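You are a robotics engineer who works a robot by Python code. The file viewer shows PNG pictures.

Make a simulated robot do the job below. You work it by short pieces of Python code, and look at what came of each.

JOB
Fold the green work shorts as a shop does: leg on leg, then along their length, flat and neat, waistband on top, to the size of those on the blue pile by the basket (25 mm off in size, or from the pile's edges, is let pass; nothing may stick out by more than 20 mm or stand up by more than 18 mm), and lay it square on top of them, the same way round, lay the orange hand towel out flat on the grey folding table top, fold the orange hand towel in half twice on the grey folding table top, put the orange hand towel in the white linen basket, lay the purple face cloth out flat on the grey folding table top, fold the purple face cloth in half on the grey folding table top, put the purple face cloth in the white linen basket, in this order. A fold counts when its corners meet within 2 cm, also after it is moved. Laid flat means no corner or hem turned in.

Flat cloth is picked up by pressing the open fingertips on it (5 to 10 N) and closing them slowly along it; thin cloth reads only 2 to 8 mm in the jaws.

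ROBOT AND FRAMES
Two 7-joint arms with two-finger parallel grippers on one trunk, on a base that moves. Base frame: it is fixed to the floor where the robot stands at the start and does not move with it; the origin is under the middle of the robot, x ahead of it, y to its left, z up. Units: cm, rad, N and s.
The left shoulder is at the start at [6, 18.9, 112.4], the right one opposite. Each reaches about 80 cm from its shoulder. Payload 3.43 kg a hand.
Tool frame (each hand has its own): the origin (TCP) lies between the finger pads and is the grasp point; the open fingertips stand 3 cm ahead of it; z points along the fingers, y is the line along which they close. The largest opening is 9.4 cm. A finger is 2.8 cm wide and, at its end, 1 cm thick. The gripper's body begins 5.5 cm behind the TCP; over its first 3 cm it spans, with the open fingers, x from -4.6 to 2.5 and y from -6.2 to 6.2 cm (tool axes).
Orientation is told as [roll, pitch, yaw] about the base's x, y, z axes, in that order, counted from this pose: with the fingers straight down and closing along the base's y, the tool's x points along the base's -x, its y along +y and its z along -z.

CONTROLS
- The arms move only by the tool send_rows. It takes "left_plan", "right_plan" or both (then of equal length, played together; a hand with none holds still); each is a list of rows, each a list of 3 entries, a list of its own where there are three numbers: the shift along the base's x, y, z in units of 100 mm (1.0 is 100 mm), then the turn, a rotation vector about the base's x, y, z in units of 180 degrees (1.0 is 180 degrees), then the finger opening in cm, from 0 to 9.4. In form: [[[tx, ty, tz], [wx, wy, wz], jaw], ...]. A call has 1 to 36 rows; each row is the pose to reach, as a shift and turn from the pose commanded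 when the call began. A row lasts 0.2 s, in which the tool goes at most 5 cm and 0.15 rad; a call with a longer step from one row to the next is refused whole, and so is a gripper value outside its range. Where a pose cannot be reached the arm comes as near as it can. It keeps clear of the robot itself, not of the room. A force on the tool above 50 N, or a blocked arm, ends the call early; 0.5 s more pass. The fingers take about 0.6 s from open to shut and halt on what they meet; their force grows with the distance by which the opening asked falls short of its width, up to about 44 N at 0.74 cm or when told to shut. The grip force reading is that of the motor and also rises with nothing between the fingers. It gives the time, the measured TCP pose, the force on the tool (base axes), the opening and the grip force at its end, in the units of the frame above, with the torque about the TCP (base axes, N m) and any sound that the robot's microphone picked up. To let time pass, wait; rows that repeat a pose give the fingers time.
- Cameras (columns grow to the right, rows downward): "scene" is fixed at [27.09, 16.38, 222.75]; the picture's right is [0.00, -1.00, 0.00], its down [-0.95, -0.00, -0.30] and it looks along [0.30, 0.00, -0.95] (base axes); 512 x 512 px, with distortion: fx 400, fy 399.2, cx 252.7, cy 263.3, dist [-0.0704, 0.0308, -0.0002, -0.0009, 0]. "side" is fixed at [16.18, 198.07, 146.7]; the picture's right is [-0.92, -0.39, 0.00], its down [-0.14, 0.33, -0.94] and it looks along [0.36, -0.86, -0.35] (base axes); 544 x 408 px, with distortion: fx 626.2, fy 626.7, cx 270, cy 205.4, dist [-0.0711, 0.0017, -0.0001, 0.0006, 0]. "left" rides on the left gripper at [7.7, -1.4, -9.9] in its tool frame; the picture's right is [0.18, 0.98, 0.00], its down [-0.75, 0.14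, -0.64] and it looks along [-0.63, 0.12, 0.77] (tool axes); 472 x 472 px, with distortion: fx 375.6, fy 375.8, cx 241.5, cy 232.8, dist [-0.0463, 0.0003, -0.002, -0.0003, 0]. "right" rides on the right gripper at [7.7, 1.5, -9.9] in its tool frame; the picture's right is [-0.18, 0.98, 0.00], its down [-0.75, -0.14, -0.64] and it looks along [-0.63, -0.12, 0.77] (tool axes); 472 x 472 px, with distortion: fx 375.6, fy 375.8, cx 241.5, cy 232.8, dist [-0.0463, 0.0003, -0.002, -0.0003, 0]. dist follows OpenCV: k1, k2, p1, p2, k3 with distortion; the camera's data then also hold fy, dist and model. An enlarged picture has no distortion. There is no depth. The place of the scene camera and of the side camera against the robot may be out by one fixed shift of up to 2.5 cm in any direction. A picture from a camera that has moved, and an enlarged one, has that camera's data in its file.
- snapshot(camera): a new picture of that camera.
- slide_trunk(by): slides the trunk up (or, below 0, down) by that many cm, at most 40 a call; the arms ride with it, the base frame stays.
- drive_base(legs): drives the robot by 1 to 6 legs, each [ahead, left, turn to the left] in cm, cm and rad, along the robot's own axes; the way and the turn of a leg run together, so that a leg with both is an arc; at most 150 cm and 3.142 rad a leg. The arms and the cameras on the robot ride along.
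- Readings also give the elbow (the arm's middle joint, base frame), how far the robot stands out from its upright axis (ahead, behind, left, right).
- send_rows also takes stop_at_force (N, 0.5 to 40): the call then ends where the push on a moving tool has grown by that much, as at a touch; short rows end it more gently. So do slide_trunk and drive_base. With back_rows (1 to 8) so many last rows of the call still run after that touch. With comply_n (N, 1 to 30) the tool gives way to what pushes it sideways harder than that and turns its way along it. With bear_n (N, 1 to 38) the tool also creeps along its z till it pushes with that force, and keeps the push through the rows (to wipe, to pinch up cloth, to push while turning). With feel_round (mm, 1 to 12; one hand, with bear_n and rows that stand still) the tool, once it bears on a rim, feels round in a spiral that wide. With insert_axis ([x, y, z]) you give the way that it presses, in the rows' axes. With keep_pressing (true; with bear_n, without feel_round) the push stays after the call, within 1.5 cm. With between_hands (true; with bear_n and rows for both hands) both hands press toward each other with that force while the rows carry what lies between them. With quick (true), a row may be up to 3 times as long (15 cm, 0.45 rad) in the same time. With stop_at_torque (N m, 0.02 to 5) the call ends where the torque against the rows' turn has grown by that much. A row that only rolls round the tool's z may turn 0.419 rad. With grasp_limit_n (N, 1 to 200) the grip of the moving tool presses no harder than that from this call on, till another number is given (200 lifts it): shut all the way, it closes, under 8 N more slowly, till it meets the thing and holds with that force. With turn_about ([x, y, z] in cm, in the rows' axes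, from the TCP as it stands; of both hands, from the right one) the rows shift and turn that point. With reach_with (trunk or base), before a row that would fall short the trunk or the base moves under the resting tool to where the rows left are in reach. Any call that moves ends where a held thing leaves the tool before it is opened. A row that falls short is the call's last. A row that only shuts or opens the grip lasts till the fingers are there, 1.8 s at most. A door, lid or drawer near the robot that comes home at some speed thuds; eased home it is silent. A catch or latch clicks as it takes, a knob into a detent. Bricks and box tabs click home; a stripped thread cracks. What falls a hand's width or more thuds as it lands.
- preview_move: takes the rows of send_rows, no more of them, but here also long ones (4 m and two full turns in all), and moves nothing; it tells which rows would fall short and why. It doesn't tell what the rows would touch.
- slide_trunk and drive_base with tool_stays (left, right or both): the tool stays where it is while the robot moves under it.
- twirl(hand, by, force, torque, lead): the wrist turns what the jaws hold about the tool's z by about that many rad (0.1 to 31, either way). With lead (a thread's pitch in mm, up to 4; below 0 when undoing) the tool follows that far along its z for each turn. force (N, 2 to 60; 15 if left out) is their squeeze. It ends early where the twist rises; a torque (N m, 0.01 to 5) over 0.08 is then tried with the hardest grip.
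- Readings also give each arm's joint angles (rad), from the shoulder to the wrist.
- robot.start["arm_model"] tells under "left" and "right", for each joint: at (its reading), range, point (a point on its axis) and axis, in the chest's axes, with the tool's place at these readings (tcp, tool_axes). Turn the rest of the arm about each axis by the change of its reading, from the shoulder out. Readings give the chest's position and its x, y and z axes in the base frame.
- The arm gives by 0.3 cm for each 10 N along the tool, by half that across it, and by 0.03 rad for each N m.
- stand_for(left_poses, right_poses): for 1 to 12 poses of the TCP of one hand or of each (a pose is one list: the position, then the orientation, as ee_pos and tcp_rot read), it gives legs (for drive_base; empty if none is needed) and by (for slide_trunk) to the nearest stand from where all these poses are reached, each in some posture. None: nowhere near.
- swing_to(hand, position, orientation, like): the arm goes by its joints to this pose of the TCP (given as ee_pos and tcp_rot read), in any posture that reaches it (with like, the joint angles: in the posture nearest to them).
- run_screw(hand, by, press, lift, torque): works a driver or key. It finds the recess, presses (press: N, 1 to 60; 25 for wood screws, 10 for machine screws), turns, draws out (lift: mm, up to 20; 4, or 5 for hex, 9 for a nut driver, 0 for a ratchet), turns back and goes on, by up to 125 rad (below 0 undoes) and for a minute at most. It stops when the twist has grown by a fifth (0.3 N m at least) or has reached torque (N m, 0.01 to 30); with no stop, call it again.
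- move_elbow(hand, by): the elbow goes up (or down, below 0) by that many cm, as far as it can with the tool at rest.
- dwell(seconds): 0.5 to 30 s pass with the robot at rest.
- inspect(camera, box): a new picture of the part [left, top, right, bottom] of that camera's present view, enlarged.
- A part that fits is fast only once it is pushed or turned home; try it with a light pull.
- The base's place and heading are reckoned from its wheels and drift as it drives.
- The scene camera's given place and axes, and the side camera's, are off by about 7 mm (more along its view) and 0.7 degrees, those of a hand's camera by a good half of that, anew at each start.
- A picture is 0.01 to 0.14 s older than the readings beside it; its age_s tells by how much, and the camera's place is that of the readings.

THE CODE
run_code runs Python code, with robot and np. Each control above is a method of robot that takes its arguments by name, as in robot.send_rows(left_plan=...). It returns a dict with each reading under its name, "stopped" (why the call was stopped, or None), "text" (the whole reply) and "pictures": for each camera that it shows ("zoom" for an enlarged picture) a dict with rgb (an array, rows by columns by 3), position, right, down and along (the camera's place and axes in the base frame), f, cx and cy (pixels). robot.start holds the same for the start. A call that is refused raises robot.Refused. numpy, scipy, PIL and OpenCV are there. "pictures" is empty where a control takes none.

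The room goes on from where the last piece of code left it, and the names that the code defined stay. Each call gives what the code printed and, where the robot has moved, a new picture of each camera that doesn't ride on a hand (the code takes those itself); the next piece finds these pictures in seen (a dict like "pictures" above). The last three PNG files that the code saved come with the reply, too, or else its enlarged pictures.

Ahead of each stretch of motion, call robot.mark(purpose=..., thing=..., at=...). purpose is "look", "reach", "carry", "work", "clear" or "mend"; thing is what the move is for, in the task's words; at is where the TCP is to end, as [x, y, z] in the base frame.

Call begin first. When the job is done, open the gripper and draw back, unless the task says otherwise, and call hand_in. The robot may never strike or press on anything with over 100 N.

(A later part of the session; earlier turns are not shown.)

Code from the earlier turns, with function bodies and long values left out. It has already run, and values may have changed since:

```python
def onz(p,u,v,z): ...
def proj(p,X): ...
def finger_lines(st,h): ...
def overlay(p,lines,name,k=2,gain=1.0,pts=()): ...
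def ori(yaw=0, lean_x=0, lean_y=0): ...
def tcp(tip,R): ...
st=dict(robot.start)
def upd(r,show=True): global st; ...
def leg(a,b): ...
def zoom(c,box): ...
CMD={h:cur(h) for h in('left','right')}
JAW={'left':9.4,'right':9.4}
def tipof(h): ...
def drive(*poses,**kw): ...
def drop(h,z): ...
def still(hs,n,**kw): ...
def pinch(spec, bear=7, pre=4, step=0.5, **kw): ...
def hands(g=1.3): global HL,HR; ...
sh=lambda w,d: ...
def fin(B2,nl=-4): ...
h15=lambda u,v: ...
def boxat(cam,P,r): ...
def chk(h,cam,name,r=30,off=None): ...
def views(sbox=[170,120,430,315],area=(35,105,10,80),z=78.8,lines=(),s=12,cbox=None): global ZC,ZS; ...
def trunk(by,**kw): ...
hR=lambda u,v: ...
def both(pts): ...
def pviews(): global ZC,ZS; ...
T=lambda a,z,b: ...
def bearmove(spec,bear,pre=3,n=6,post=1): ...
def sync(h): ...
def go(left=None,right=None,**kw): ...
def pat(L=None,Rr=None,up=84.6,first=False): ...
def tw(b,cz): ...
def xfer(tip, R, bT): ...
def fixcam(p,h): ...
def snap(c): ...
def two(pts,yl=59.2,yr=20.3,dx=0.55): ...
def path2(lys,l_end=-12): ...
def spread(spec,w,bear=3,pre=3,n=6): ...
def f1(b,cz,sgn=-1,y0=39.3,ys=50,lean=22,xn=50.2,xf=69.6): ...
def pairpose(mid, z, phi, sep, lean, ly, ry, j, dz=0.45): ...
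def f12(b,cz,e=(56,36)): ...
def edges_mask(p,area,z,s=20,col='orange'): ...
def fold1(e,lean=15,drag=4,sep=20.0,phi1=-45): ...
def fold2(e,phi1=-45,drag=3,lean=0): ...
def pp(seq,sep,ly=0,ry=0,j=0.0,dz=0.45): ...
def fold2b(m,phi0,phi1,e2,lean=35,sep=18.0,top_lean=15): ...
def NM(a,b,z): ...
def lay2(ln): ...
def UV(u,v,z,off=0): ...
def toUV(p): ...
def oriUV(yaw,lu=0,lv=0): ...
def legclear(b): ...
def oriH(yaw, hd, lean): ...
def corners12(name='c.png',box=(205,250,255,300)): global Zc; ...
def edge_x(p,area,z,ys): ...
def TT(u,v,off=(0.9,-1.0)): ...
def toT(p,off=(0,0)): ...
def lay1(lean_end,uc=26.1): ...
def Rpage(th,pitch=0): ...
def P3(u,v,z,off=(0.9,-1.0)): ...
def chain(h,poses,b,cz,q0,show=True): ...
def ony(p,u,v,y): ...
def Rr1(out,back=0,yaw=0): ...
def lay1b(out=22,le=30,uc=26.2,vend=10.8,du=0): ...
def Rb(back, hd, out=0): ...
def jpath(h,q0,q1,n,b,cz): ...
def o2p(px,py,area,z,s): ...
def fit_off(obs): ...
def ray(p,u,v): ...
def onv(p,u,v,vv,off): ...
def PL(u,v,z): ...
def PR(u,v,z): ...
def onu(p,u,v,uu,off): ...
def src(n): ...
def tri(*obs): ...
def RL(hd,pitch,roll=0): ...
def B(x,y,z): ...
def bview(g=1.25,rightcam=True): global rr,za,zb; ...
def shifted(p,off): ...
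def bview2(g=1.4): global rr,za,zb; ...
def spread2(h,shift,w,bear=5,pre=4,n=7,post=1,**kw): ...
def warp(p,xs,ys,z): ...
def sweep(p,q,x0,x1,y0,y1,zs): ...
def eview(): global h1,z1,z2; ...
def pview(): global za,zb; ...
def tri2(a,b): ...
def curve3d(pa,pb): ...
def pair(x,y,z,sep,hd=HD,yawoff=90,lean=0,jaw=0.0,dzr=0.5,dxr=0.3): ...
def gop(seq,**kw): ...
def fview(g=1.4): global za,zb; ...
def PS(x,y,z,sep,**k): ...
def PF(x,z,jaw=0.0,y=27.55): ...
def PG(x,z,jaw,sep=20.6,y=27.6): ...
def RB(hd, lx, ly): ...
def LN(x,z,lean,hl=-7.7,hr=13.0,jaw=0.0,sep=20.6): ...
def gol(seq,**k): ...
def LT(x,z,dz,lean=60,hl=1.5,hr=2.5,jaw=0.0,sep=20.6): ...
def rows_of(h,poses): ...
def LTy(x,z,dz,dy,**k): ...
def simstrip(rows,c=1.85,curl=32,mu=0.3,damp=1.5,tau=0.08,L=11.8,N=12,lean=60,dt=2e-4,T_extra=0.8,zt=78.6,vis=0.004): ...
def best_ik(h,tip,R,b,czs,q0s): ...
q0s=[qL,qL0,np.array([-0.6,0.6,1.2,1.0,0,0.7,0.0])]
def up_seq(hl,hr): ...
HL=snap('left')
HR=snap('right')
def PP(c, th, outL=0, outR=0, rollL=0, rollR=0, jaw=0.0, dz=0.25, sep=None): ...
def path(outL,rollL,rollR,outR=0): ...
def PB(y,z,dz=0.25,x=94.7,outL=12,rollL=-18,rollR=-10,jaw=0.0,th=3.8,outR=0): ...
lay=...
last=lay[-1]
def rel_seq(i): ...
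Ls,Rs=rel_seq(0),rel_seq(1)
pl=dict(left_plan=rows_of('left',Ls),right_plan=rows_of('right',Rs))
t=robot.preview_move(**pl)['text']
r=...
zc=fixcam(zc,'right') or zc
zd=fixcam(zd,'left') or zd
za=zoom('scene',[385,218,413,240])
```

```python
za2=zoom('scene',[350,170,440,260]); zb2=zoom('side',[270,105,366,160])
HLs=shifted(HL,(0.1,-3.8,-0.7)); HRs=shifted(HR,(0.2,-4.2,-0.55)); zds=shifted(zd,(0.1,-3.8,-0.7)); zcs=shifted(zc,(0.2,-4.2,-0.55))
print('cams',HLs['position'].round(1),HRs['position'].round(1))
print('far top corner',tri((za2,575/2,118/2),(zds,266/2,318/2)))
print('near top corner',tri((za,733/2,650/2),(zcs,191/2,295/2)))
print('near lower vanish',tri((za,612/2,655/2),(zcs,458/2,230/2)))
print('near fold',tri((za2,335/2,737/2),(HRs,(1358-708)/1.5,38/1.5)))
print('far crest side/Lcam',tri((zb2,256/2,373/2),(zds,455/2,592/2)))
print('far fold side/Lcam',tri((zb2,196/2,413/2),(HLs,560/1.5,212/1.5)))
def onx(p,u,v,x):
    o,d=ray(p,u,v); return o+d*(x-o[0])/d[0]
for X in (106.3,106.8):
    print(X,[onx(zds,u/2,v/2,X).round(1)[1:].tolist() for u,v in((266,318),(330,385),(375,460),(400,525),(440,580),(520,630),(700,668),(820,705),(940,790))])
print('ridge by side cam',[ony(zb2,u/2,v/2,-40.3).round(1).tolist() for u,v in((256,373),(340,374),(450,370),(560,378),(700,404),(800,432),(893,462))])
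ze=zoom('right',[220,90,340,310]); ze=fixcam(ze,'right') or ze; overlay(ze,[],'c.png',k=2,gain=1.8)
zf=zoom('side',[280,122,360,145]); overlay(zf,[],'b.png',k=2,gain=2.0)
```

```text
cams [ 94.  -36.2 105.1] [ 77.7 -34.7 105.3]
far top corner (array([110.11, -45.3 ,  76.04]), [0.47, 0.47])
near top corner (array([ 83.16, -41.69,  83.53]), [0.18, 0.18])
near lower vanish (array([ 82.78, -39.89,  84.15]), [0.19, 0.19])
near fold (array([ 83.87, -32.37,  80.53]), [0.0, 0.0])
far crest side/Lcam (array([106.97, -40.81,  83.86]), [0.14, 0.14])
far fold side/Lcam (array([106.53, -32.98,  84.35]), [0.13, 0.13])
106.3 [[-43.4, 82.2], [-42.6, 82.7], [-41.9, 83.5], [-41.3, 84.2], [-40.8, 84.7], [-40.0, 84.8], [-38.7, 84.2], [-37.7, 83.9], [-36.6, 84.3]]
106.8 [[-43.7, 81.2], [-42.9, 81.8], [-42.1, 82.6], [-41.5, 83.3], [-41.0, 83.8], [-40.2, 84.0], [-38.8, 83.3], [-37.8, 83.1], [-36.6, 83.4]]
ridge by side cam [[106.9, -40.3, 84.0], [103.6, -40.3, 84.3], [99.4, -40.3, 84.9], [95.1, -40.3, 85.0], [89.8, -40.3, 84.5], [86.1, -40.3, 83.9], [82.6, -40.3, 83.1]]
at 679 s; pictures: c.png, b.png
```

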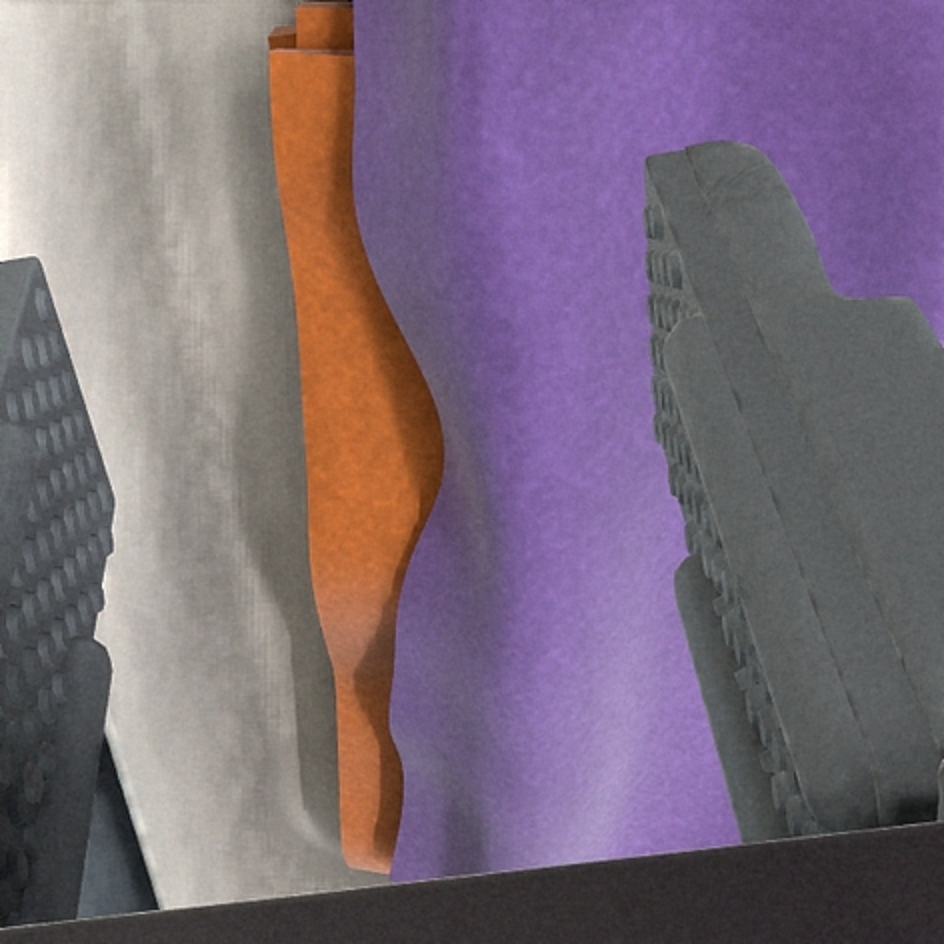

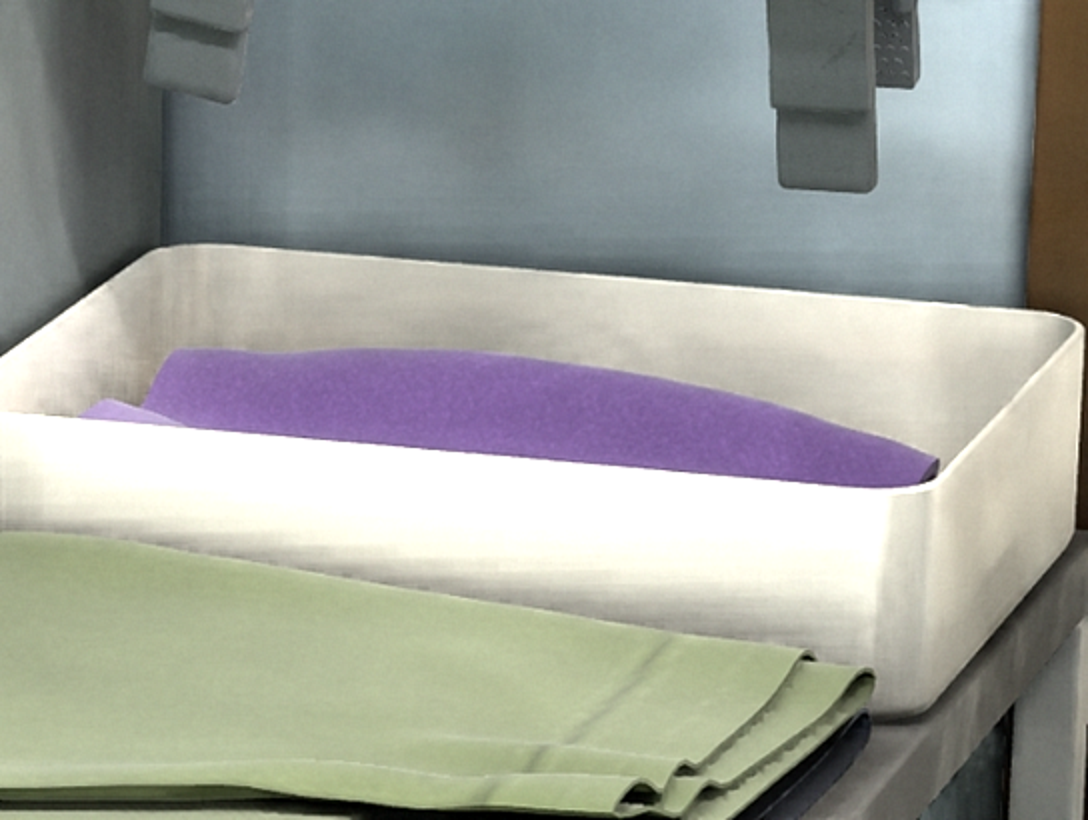

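```python
OR_=np.array([0.2,-4.2,-0.55]); OL_=np.array([0.1,-3.8,-0.7])
tRr=np.array([79.7,-40.5,89.2])+OR_; RR_=ori(25,0,-5)
tLl=np.array([86.0,-12.0,97.0])+OL_; RL_=ori(-10,5,-5)
pR=tipof('right'); pL=tipof('left')
Ls=[(pL+[-5,9,3],ori(0,10,-15),7.0),(tLl,RL_,9.0)]
Rs=[((pR+tRr)/2+[0,0,1],ori(14,0,-12),7.0),(tRr,RR_,9.0)]
go(left=Ls,right=Rs,dry=True)
robot.mark(purpose='clear',thing='purple face cloth',at=[float(v) for v in tcp(tRr,RR_)])
r=go(left=Ls,right=Rs,vmax=4.0); print(r['stopped'],st['right_elbow'],st['stands out'])
HR=snap('right'); HRs=shifted(HR,OR_); u,v=proj(HRs,np.array([83.2,-39.5,82.0])); print(u,v,HRs['position'])
zc=zoom('right',[u-65,v-65,u+65,v+65]); zc=fixcam(zc,'right') or zc; overlay(zc,[],'c.png',k=2,gain=1.8)
overlay(HR,[],'b.png',k=2,gain=1.4)
za=zoom('scene',[355,165,430,250]); overlay(za,[],'a.png',k=2,gain=1.3)
```

```text
PREVIEW 10 rows: every row is in reach
t 681.7 stopped: None base [46.39, -23.5, 0.037] cz [46.52, -23.2, 114.96]
  left tip [ 86.18 -15.67  96.29] rot [-0.073, -0.105, -0.169] F [0.6, -0.1, 0.8] jaw 8.84 grip 0.1
  right tip [ 79.98 -44.72  88.56] rot [-0.082, 0.04, 0.435] F [0.3, -0.5, 0.2] jaw 8.87 grip 0.0
  extra {"left joints allow a turn about the tool's z of": [2.967, -2.967], "right joints allow a turn about the tool's z of": [3.316, -3.491]}
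None [72.91, -42.39, 138.42] [44.0, 26.0, 27.0, 28.0]
261.6335256472481 163.67273117814042 [ 72.51 -41.66 102.44]
at 682 s; pictures: scene, side, c.png, b.png, a.png
```

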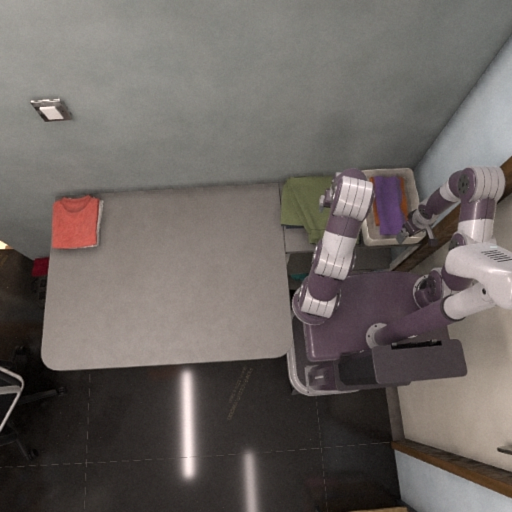

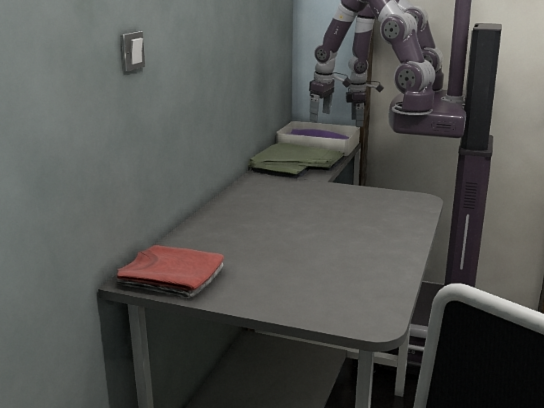

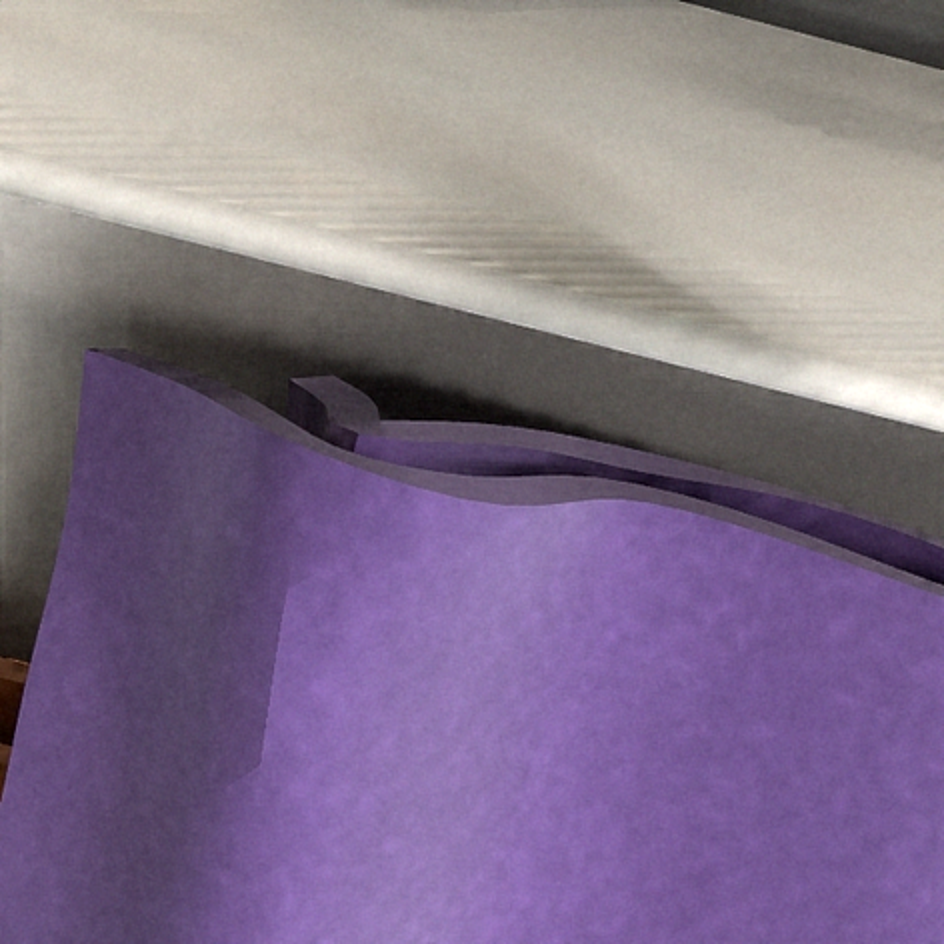

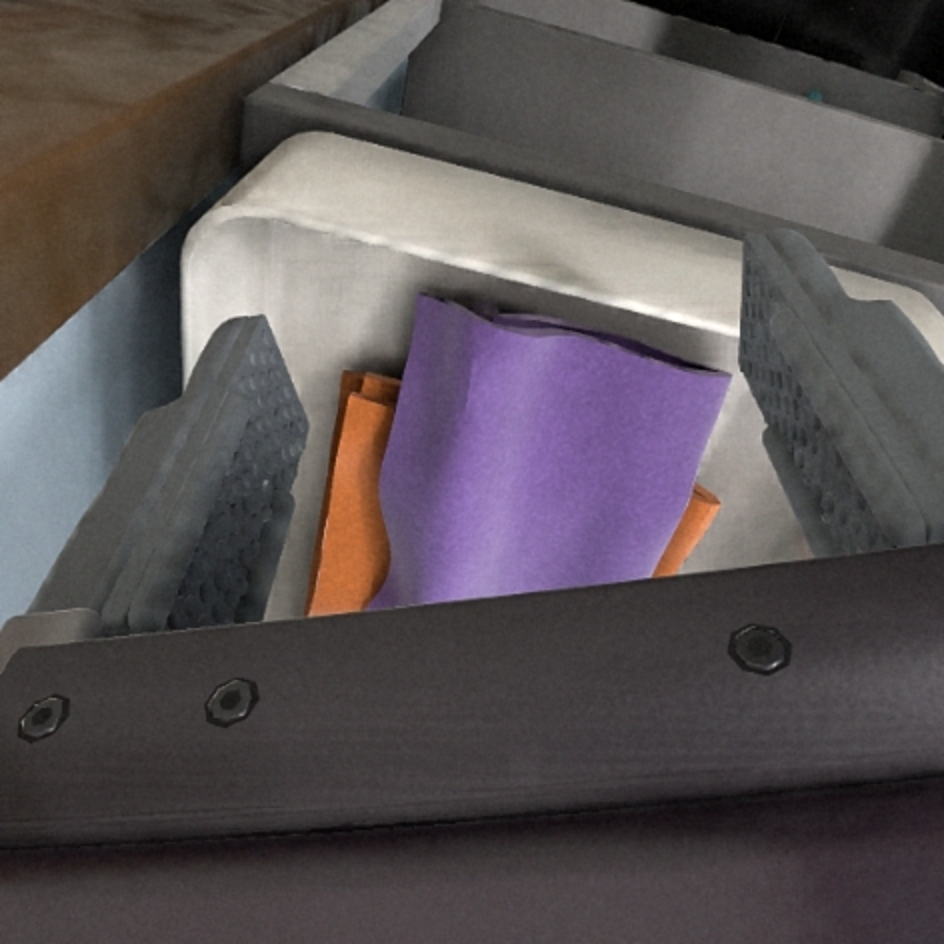

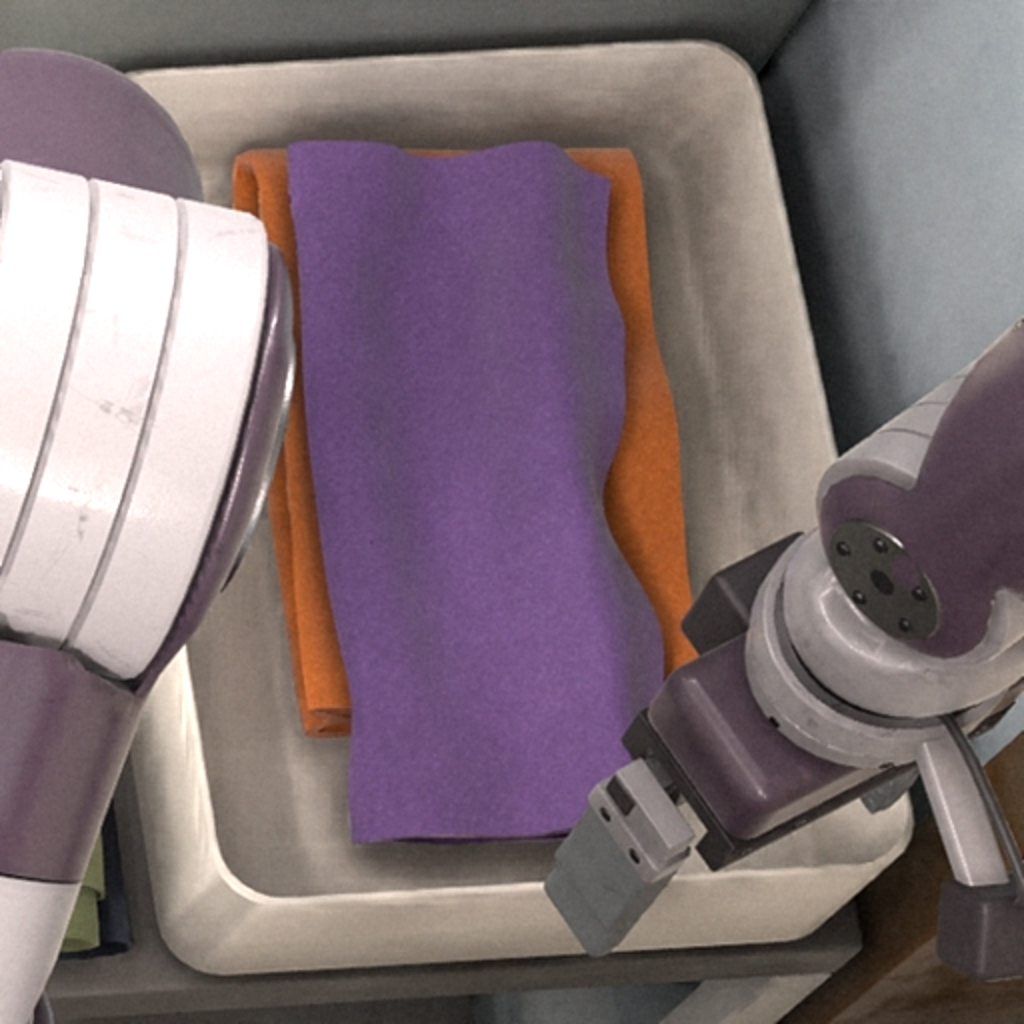

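```python
zcs2=shifted(zc,OR_)
T=tri((zcs,191/2,295/2),(zcs2,88/2,350/2)); print('top corner',T)
print('fold near',tri((HRs,731/2,374/2),(za,355/2,842/2)))
for z in (79.6,80.0,80.5,81,81.5): print(z,'lower corner',onz(zcs2,310/2,378/2,z).round(2),'top',onz(zcs2,105/2,350/2,z).round(2))
print('lower crest',tri((zcs,458/2,230/2),(zcs2,360/2,432/2)))
zg=zoom('right',[u-50,v-30,u+0,v+20]); zg=fixcam(zg,'right') or zg; overlay(zg,[],'c.png',k=2,gain=2.4)
hands()
```

```text
top corner (array([ 83.86, -42.89,  80.41]), [0.01, 0.01])
fold near (array([ 83.69, -32.36,  80.64]), [0.13, 0.13])
79.6 lower corner [ 83.96 -40.91  79.6 ] top [ 84.24 -42.79  79.6 ]
80.0 lower corner [ 83.76 -40.92  80.  ] top [ 84.03 -42.77  80.  ]
80.5 lower corner [ 83.51 -40.94  80.5 ] top [ 83.78 -42.75  80.5 ]
81 lower corner [ 83.26 -40.95  81.  ] top [ 83.52 -42.72  81.  ]
81.5 lower corner [ 83.01 -40.97  81.5 ] top [ 83.26 -42.7   81.5 ]
lower crest (array([ 83.09, -40.5 ,  82.13]), [0.05, 0.05])
at 682 s; pictures: c.png, hands.png
```

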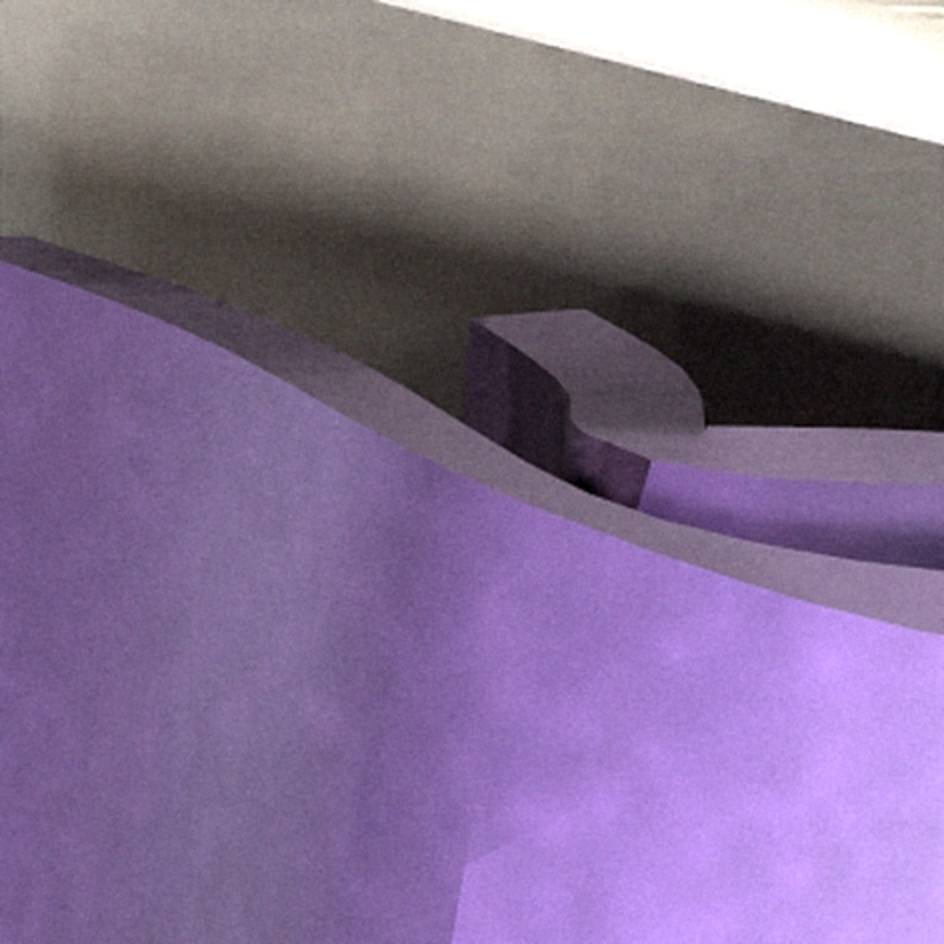

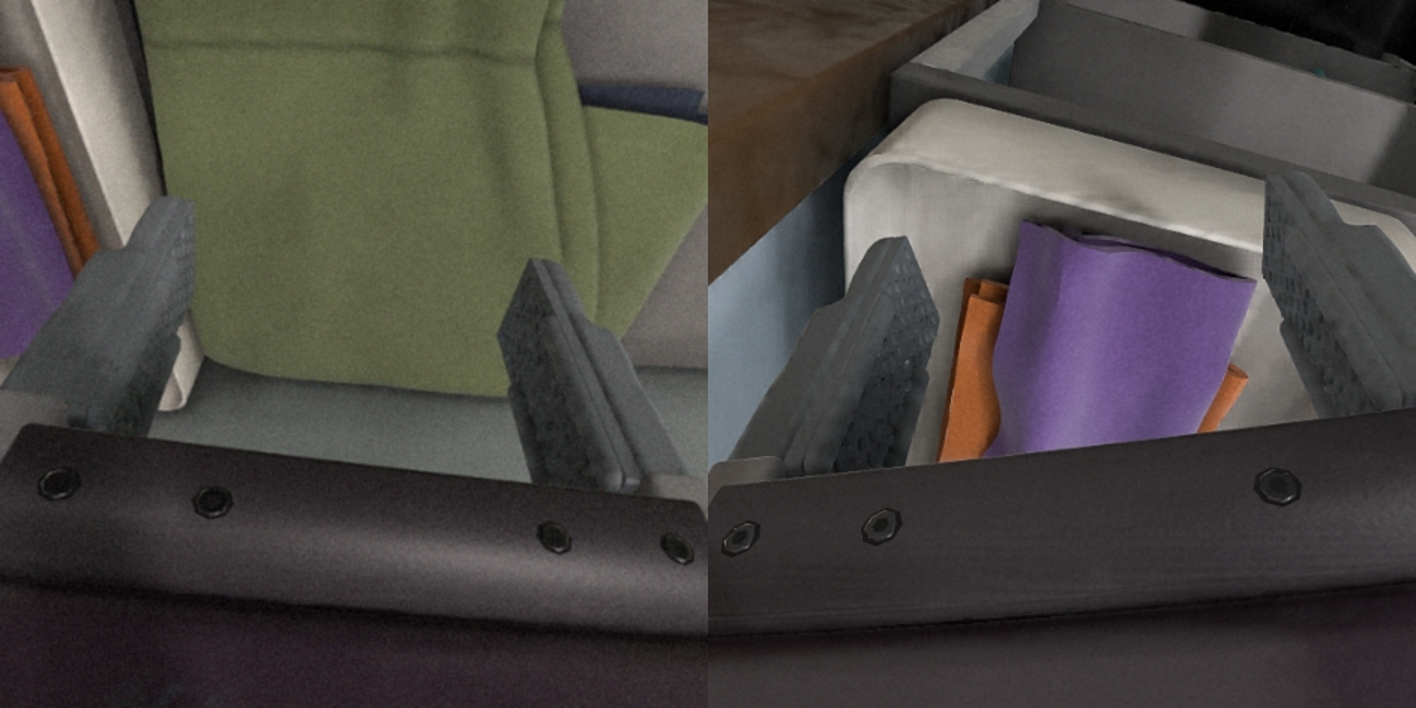

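```python
b=tuple(st['robot x, y, heading']); cz=st['chest position'][2]; print(cz)
for lx,ly in((12,0),(12,-3),(12,-6),(15,0),(15,-3),(10,-6),(18,0)):
    o=best_ik('left',np.array([103.8,-33.9,82.9])+OL_,ori(3,lx,ly),b,(111,115),q0s[1:])
    print(lx,ly,[float(a[1]) for a in o],o[1][2])
zsc=za; HLs0=HLs
for nm,uv,z in (('fold far',(290,150),83.7),('fold 104',(294,230),83.3),('fold mid',(318,500),82.8),('fold 88',(352,710),82.3),('fold near',(353,835),80.7),('towel far-left',(235,170),82.3),('towel near-left',(303,712),81.8),('hem far',(610,180),82.2),('hem 100',(625,330),82.5),('hem 94',(603,490),83.5),('hem 89',(662,640),82)):
    print(nm,onz(zsc,uv[0]/2,uv[1]/2,z).round(1))
```

```text
114.96
12 0 [0.12, 0.05] [-0.65  1.6  -0.21  0.65 -0.15  0.94  0.74]
12 -3 [0.0, 0.0] [-0.63  1.4   0.24  0.37 -0.09  0.94  0.7 ]
12 -6 [0.0, 0.0] [-0.61  1.32  0.33  0.39 -0.04  0.87  0.66]
15 0 [0.0, 0.0] [-0.66  1.37  0.28  0.37 -0.19  0.92  0.78]
15 -3 [0.0, 0.0] [-0.64  1.29  0.37  0.39 -0.14  0.85  0.75]
10 -6 [0.0, 0.0] [-0.61  1.4   0.18  0.46 -0.01  0.91  0.64]
18 0 [0.0, 0.0] [-0.67  1.28  0.41  0.38 -0.25  0.84  0.83]
fold far [107.3 -31.5  83.7]
fold 104 [104.5 -31.5  83.3]
fold mid [ 94.9 -31.6  82.8]
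fold 88 [ 87.7 -32.2  82.3]
fold near [ 84.1 -32.3  80.7]
towel far-left [107.3 -30.1  82.3]
towel near-left [ 87.9 -30.7  81.8]
hem far [107.1 -42.6  82.2]
hem 100 [101.3 -42.4  82.5]
hem 94 [ 95.  -40.6  83.5]
hem 89 [ 90.4 -42.6  82. ]
at 682 s; pictures: none, as the robot has not moved
```

```python
RLf=ori(3,13,-4); RRf=ori(3,18,0)
Ls=[(np.array([95,-19,96.0])+OL_,ori(-3,9,-5),6.0),(np.array([101.5,-27.5,91.5])+OL_,RLf,4.0)]
Rs=[(np.array([81.5,-38.5,89.5])+OR_,ori(14,8,-3),6.5),(np.array([84.0,-35.5,88.3])+OR_,ori(5,16,0),4.2)]
robot.mark(purpose='mend',thing='purple face cloth',at=[float(v) for v in tcp(np.array([103.5,-33.2,82.8])+OL_,RLf)])
r=go(left=Ls,right=Rs,vmax=4.0); print(r['stopped'])
hands(); HL1,HR1=HL,HR
u,v=proj(shifted(HL,OL_),np.array([103.5,-34,83.0])); print(u,v,HL['position'])
z1=zoom('left',[max(0,u-90),max(0,v-90),min(472,u+90),max(0,v-90)+180]); z1=fixcam(z1,'left') or z1; overlay(z1,[],'c.png',k=2,gain=2.0)
```

```text
t 684.1 stopped: None base [46.39, -23.5, 0.037] cz [46.55, -23.27, 114.96]
  left tip [101.64 -31.16  90.71] rot [-0.078, -0.225, 0.061] F [0.5, 0.4, 0.7] jaw 4.03 grip 0.0
  right tip [ 84.25 -39.72  87.62] rot [-0.023, -0.281, 0.089] F [0.0, -0.3, -0.4] jaw 4.21 grip 0.1
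  extra {"left joints allow a turn about the tool's z of": [3.665, -2.269], "right joints allow a turn about the tool's z of": [2.793, -5.76]}
None
136.21757882625656 69.44677564413507 [ 91.25 -32.16 101.65]
at 684 s; pictures: scene, side, hands.png, c.png
```

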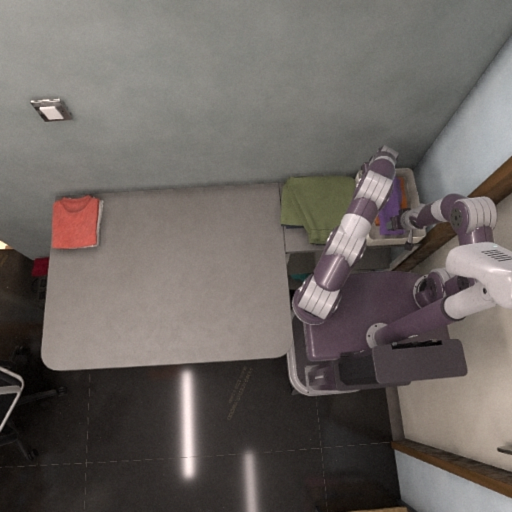

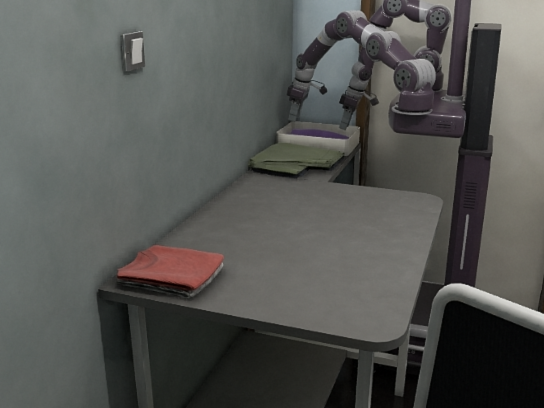

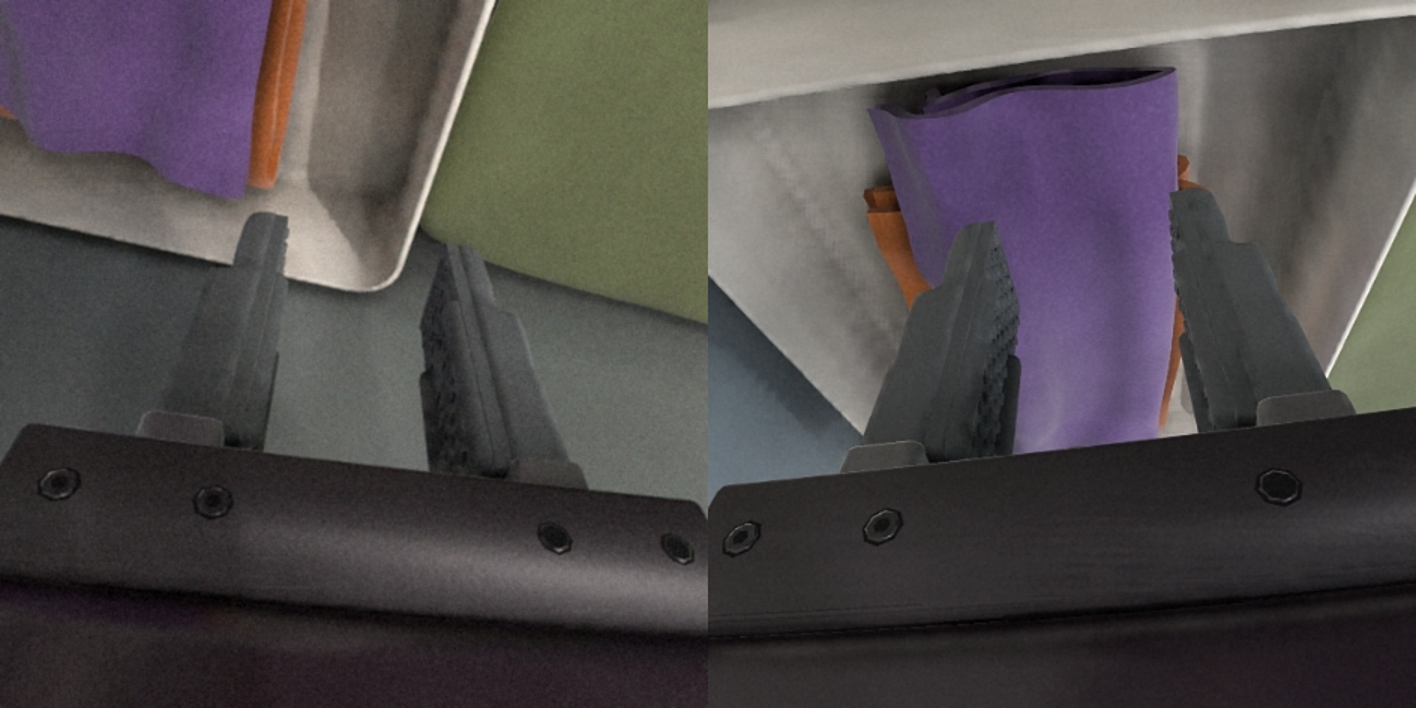

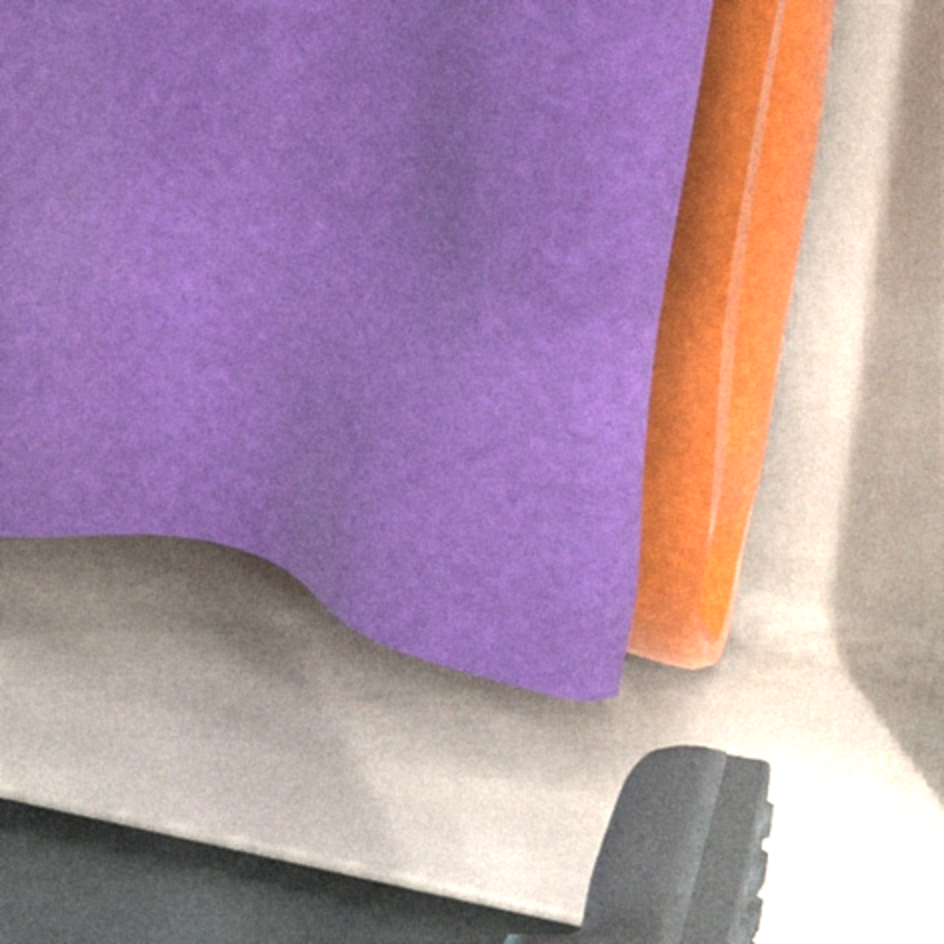

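```python
z1s=shifted(z1,OL_); HL1s=shifted(HL1,OL_)
print('far fold corner',tri((HLs0,562/1.5,212/1.5),(z1s,612/2,697/2)))
print('towel far-left corner',tri((HLs0,572/1.5,211/1.5),(z1s,712/2,665/2)))
zs=np.arange(80.5,86,0.05)
for x0 in (100.0,102.5,104.5):
    print(x0,[(y0,sweep(HLs0,z1s,x0,x0+2.0,y0,y0+1.2,zs)) for y0 in (-38.5,-37,-35.8,-34.6,-33.4,-31.3)])
# fold edge and towel edge lines: intersect rays of view 0 with the plane through the edge in view 1
def edge_tri(p,uvs,q,l0,l1):
    o1,d0=ray(q,*l0); _,d1=ray(q,*l1); n=np.cross(d0,d1); out=[]
    for uv in uvs:
        o,d=ray(p,*uv); out.append((o+d*(np.dot(o1-o,n)/np.dot(d,n))).round(2).tolist())
    return out
overlay(HLs0,[],'a.png',k=2,gain=2.0)
```

```text
far fold corner (array([107.97, -32.52,  82.26]), [0.06, 0.06])
towel far-left corner (array([109.47, -31.68,  79.27]), [0.02, 0.02])
100.0 [(-38.5, (82.55, np.float64(0.88))), (-37, (84.1, np.float64(0.92))), (-35.8, (83.45, np.float64(0.57))), (-34.6, (85.25, np.float64(0.16))), (-33.4, (82.1, np.float64(0.28))), (-31.3, (81.05, np.float64(0.12)))]
102.5 [(-38.5, (84.3, np.float64(0.3))), (-37, (81.45, np.float64(0.21))), (-35.8, (81.7, np.float64(0.23))), (-34.6, (82.25, np.float64(0.19))), (-33.4, (81.85, np.float64(0.54))), (-31.3, (81.4, np.float64(0.68)))]
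104.5 [(-38.5, (81.45, np.float64(0.12))), (-37, (82.9, np.float64(0.18))), (-35.8, (84.05, np.float64(0.18))), (-34.6, (82.45, np.float64(0.19))), (-33.4, (81.45, np.float64(0.2))), (-31.3, (81.8, np.float64(0.67)))]
at 684 s; pictures: a.png
```

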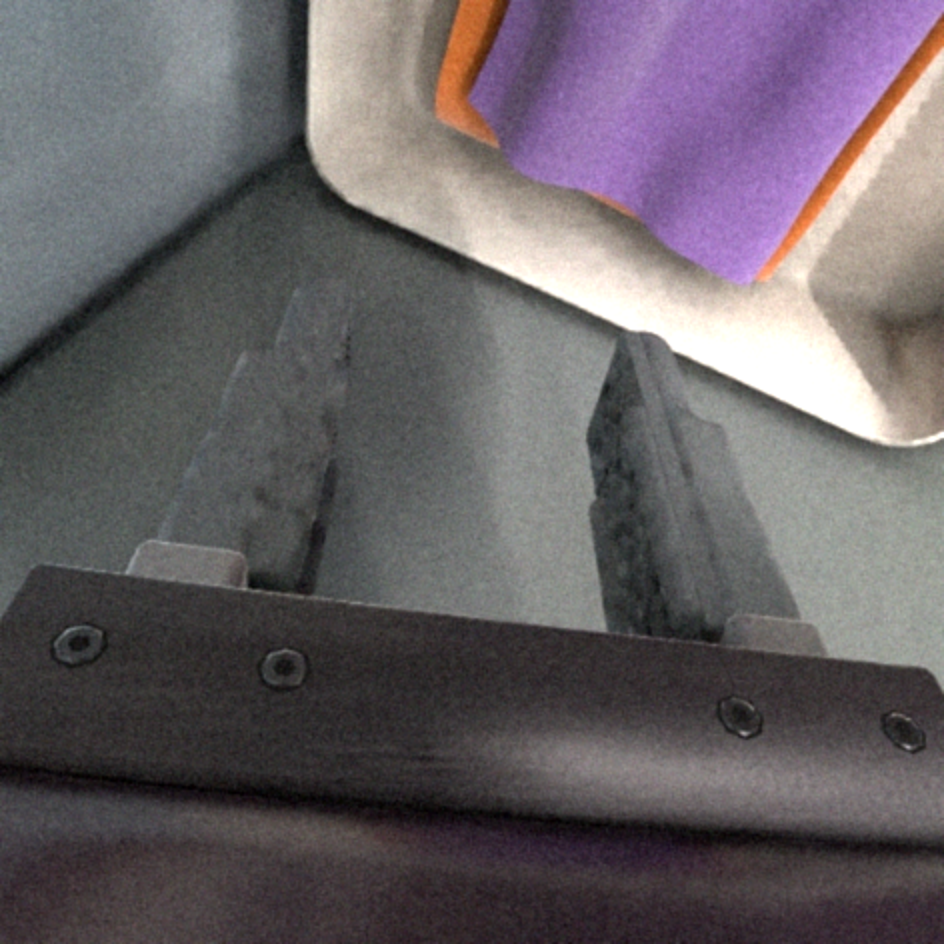

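```python
RRf=ori(3,18,0)
r=go(left=[(np.array([102.8,-33.3,87.2])+OL_,RLf,4.0)],right=[(np.array([85.0,-34.0,84.8])+OR_,RRf,4.0)],vmax=2.5); print(r['stopped'])
hands(); HL2,HR2=HL,HR
u,v=proj(shifted(HL,OL_),np.array([103.5,-34,83.0])); print(u,v,HL['position'])
z2=zoom('left',[u-95,max(0,v-95),u+95,max(0,v-95)+190]); z2=fixcam(z2,'left') or z2; overlay(z2,[],'c.png',k=2,gain=2.0)
zb=zoom('side',[272,105,322,143]); overlay(zb,[[p-OL_ for p in l] for l in finger_lines(st,'left')],'b.png',k=2,gain=1.8)
z2s=shifted(z2,OL_)
zs=np.arange(80.5,86,0.05)
for x0 in (100.0,102.5,104.5):
    print(x0,[(y0,)+tuple(map(float,sweep(z2s,z1s,x0,x0+2.0,y0,y0+1.2,zs))) for y0 in (-38.5,-37,-35.8,-34.6,-33.4,-31.3)])
```

```text
t 685.3 stopped: None base [46.39, -23.5, 0.037] cz [46.54, -23.28, 114.96]
  left tip [102.95 -37.03  86.41] rot [-0.082, -0.22, 0.063] F [0.4, 0.2, 0.9] jaw 4.03 grip 0.2
  right tip [ 85.19 -38.17  84.09] rot [-0.021, -0.311, 0.056] F [-0.2, -0.2, -0.6] jaw 4.21 grip 0.0
  extra {"left joints allow a turn about the tool's z of": [3.665, -2.269], "right joints allow a turn about the tool's z of": [2.443, -5.934]}
None
231.70405033144326 123.07121847369602 [ 92.63 -38.01  97.38]
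100.0 [(-38.5, 84.25, 0.42), (-37, 84.35, 0.08), (-35.8, 85.7, 0.16), (-34.6, 82.6, 0.25), (-33.4, 82.4, 0.53), (-31.3, 81.4, 0.21)]
102.5 [(-38.5, 81.7, 0.44), (-37, 81.6, 0.58), (-35.8, 81.8, 0.41), (-34.6, 82.55, 0.57), (-33.4, 82.4, 0.21), (-31.3, 82.1, 0.81)]
104.5 [(-38.5, 81.7, 0.57), (-37, 81.7, 0.34), (-35.8, 85.6, 0.26), (-34.6, 82.7, 0.57), (-33.4, 82.3, 0.6), (-31.3, 82.3, 0.37)]
at 685 s; pictures: scene, side, hands.png, c.png, b.png
```

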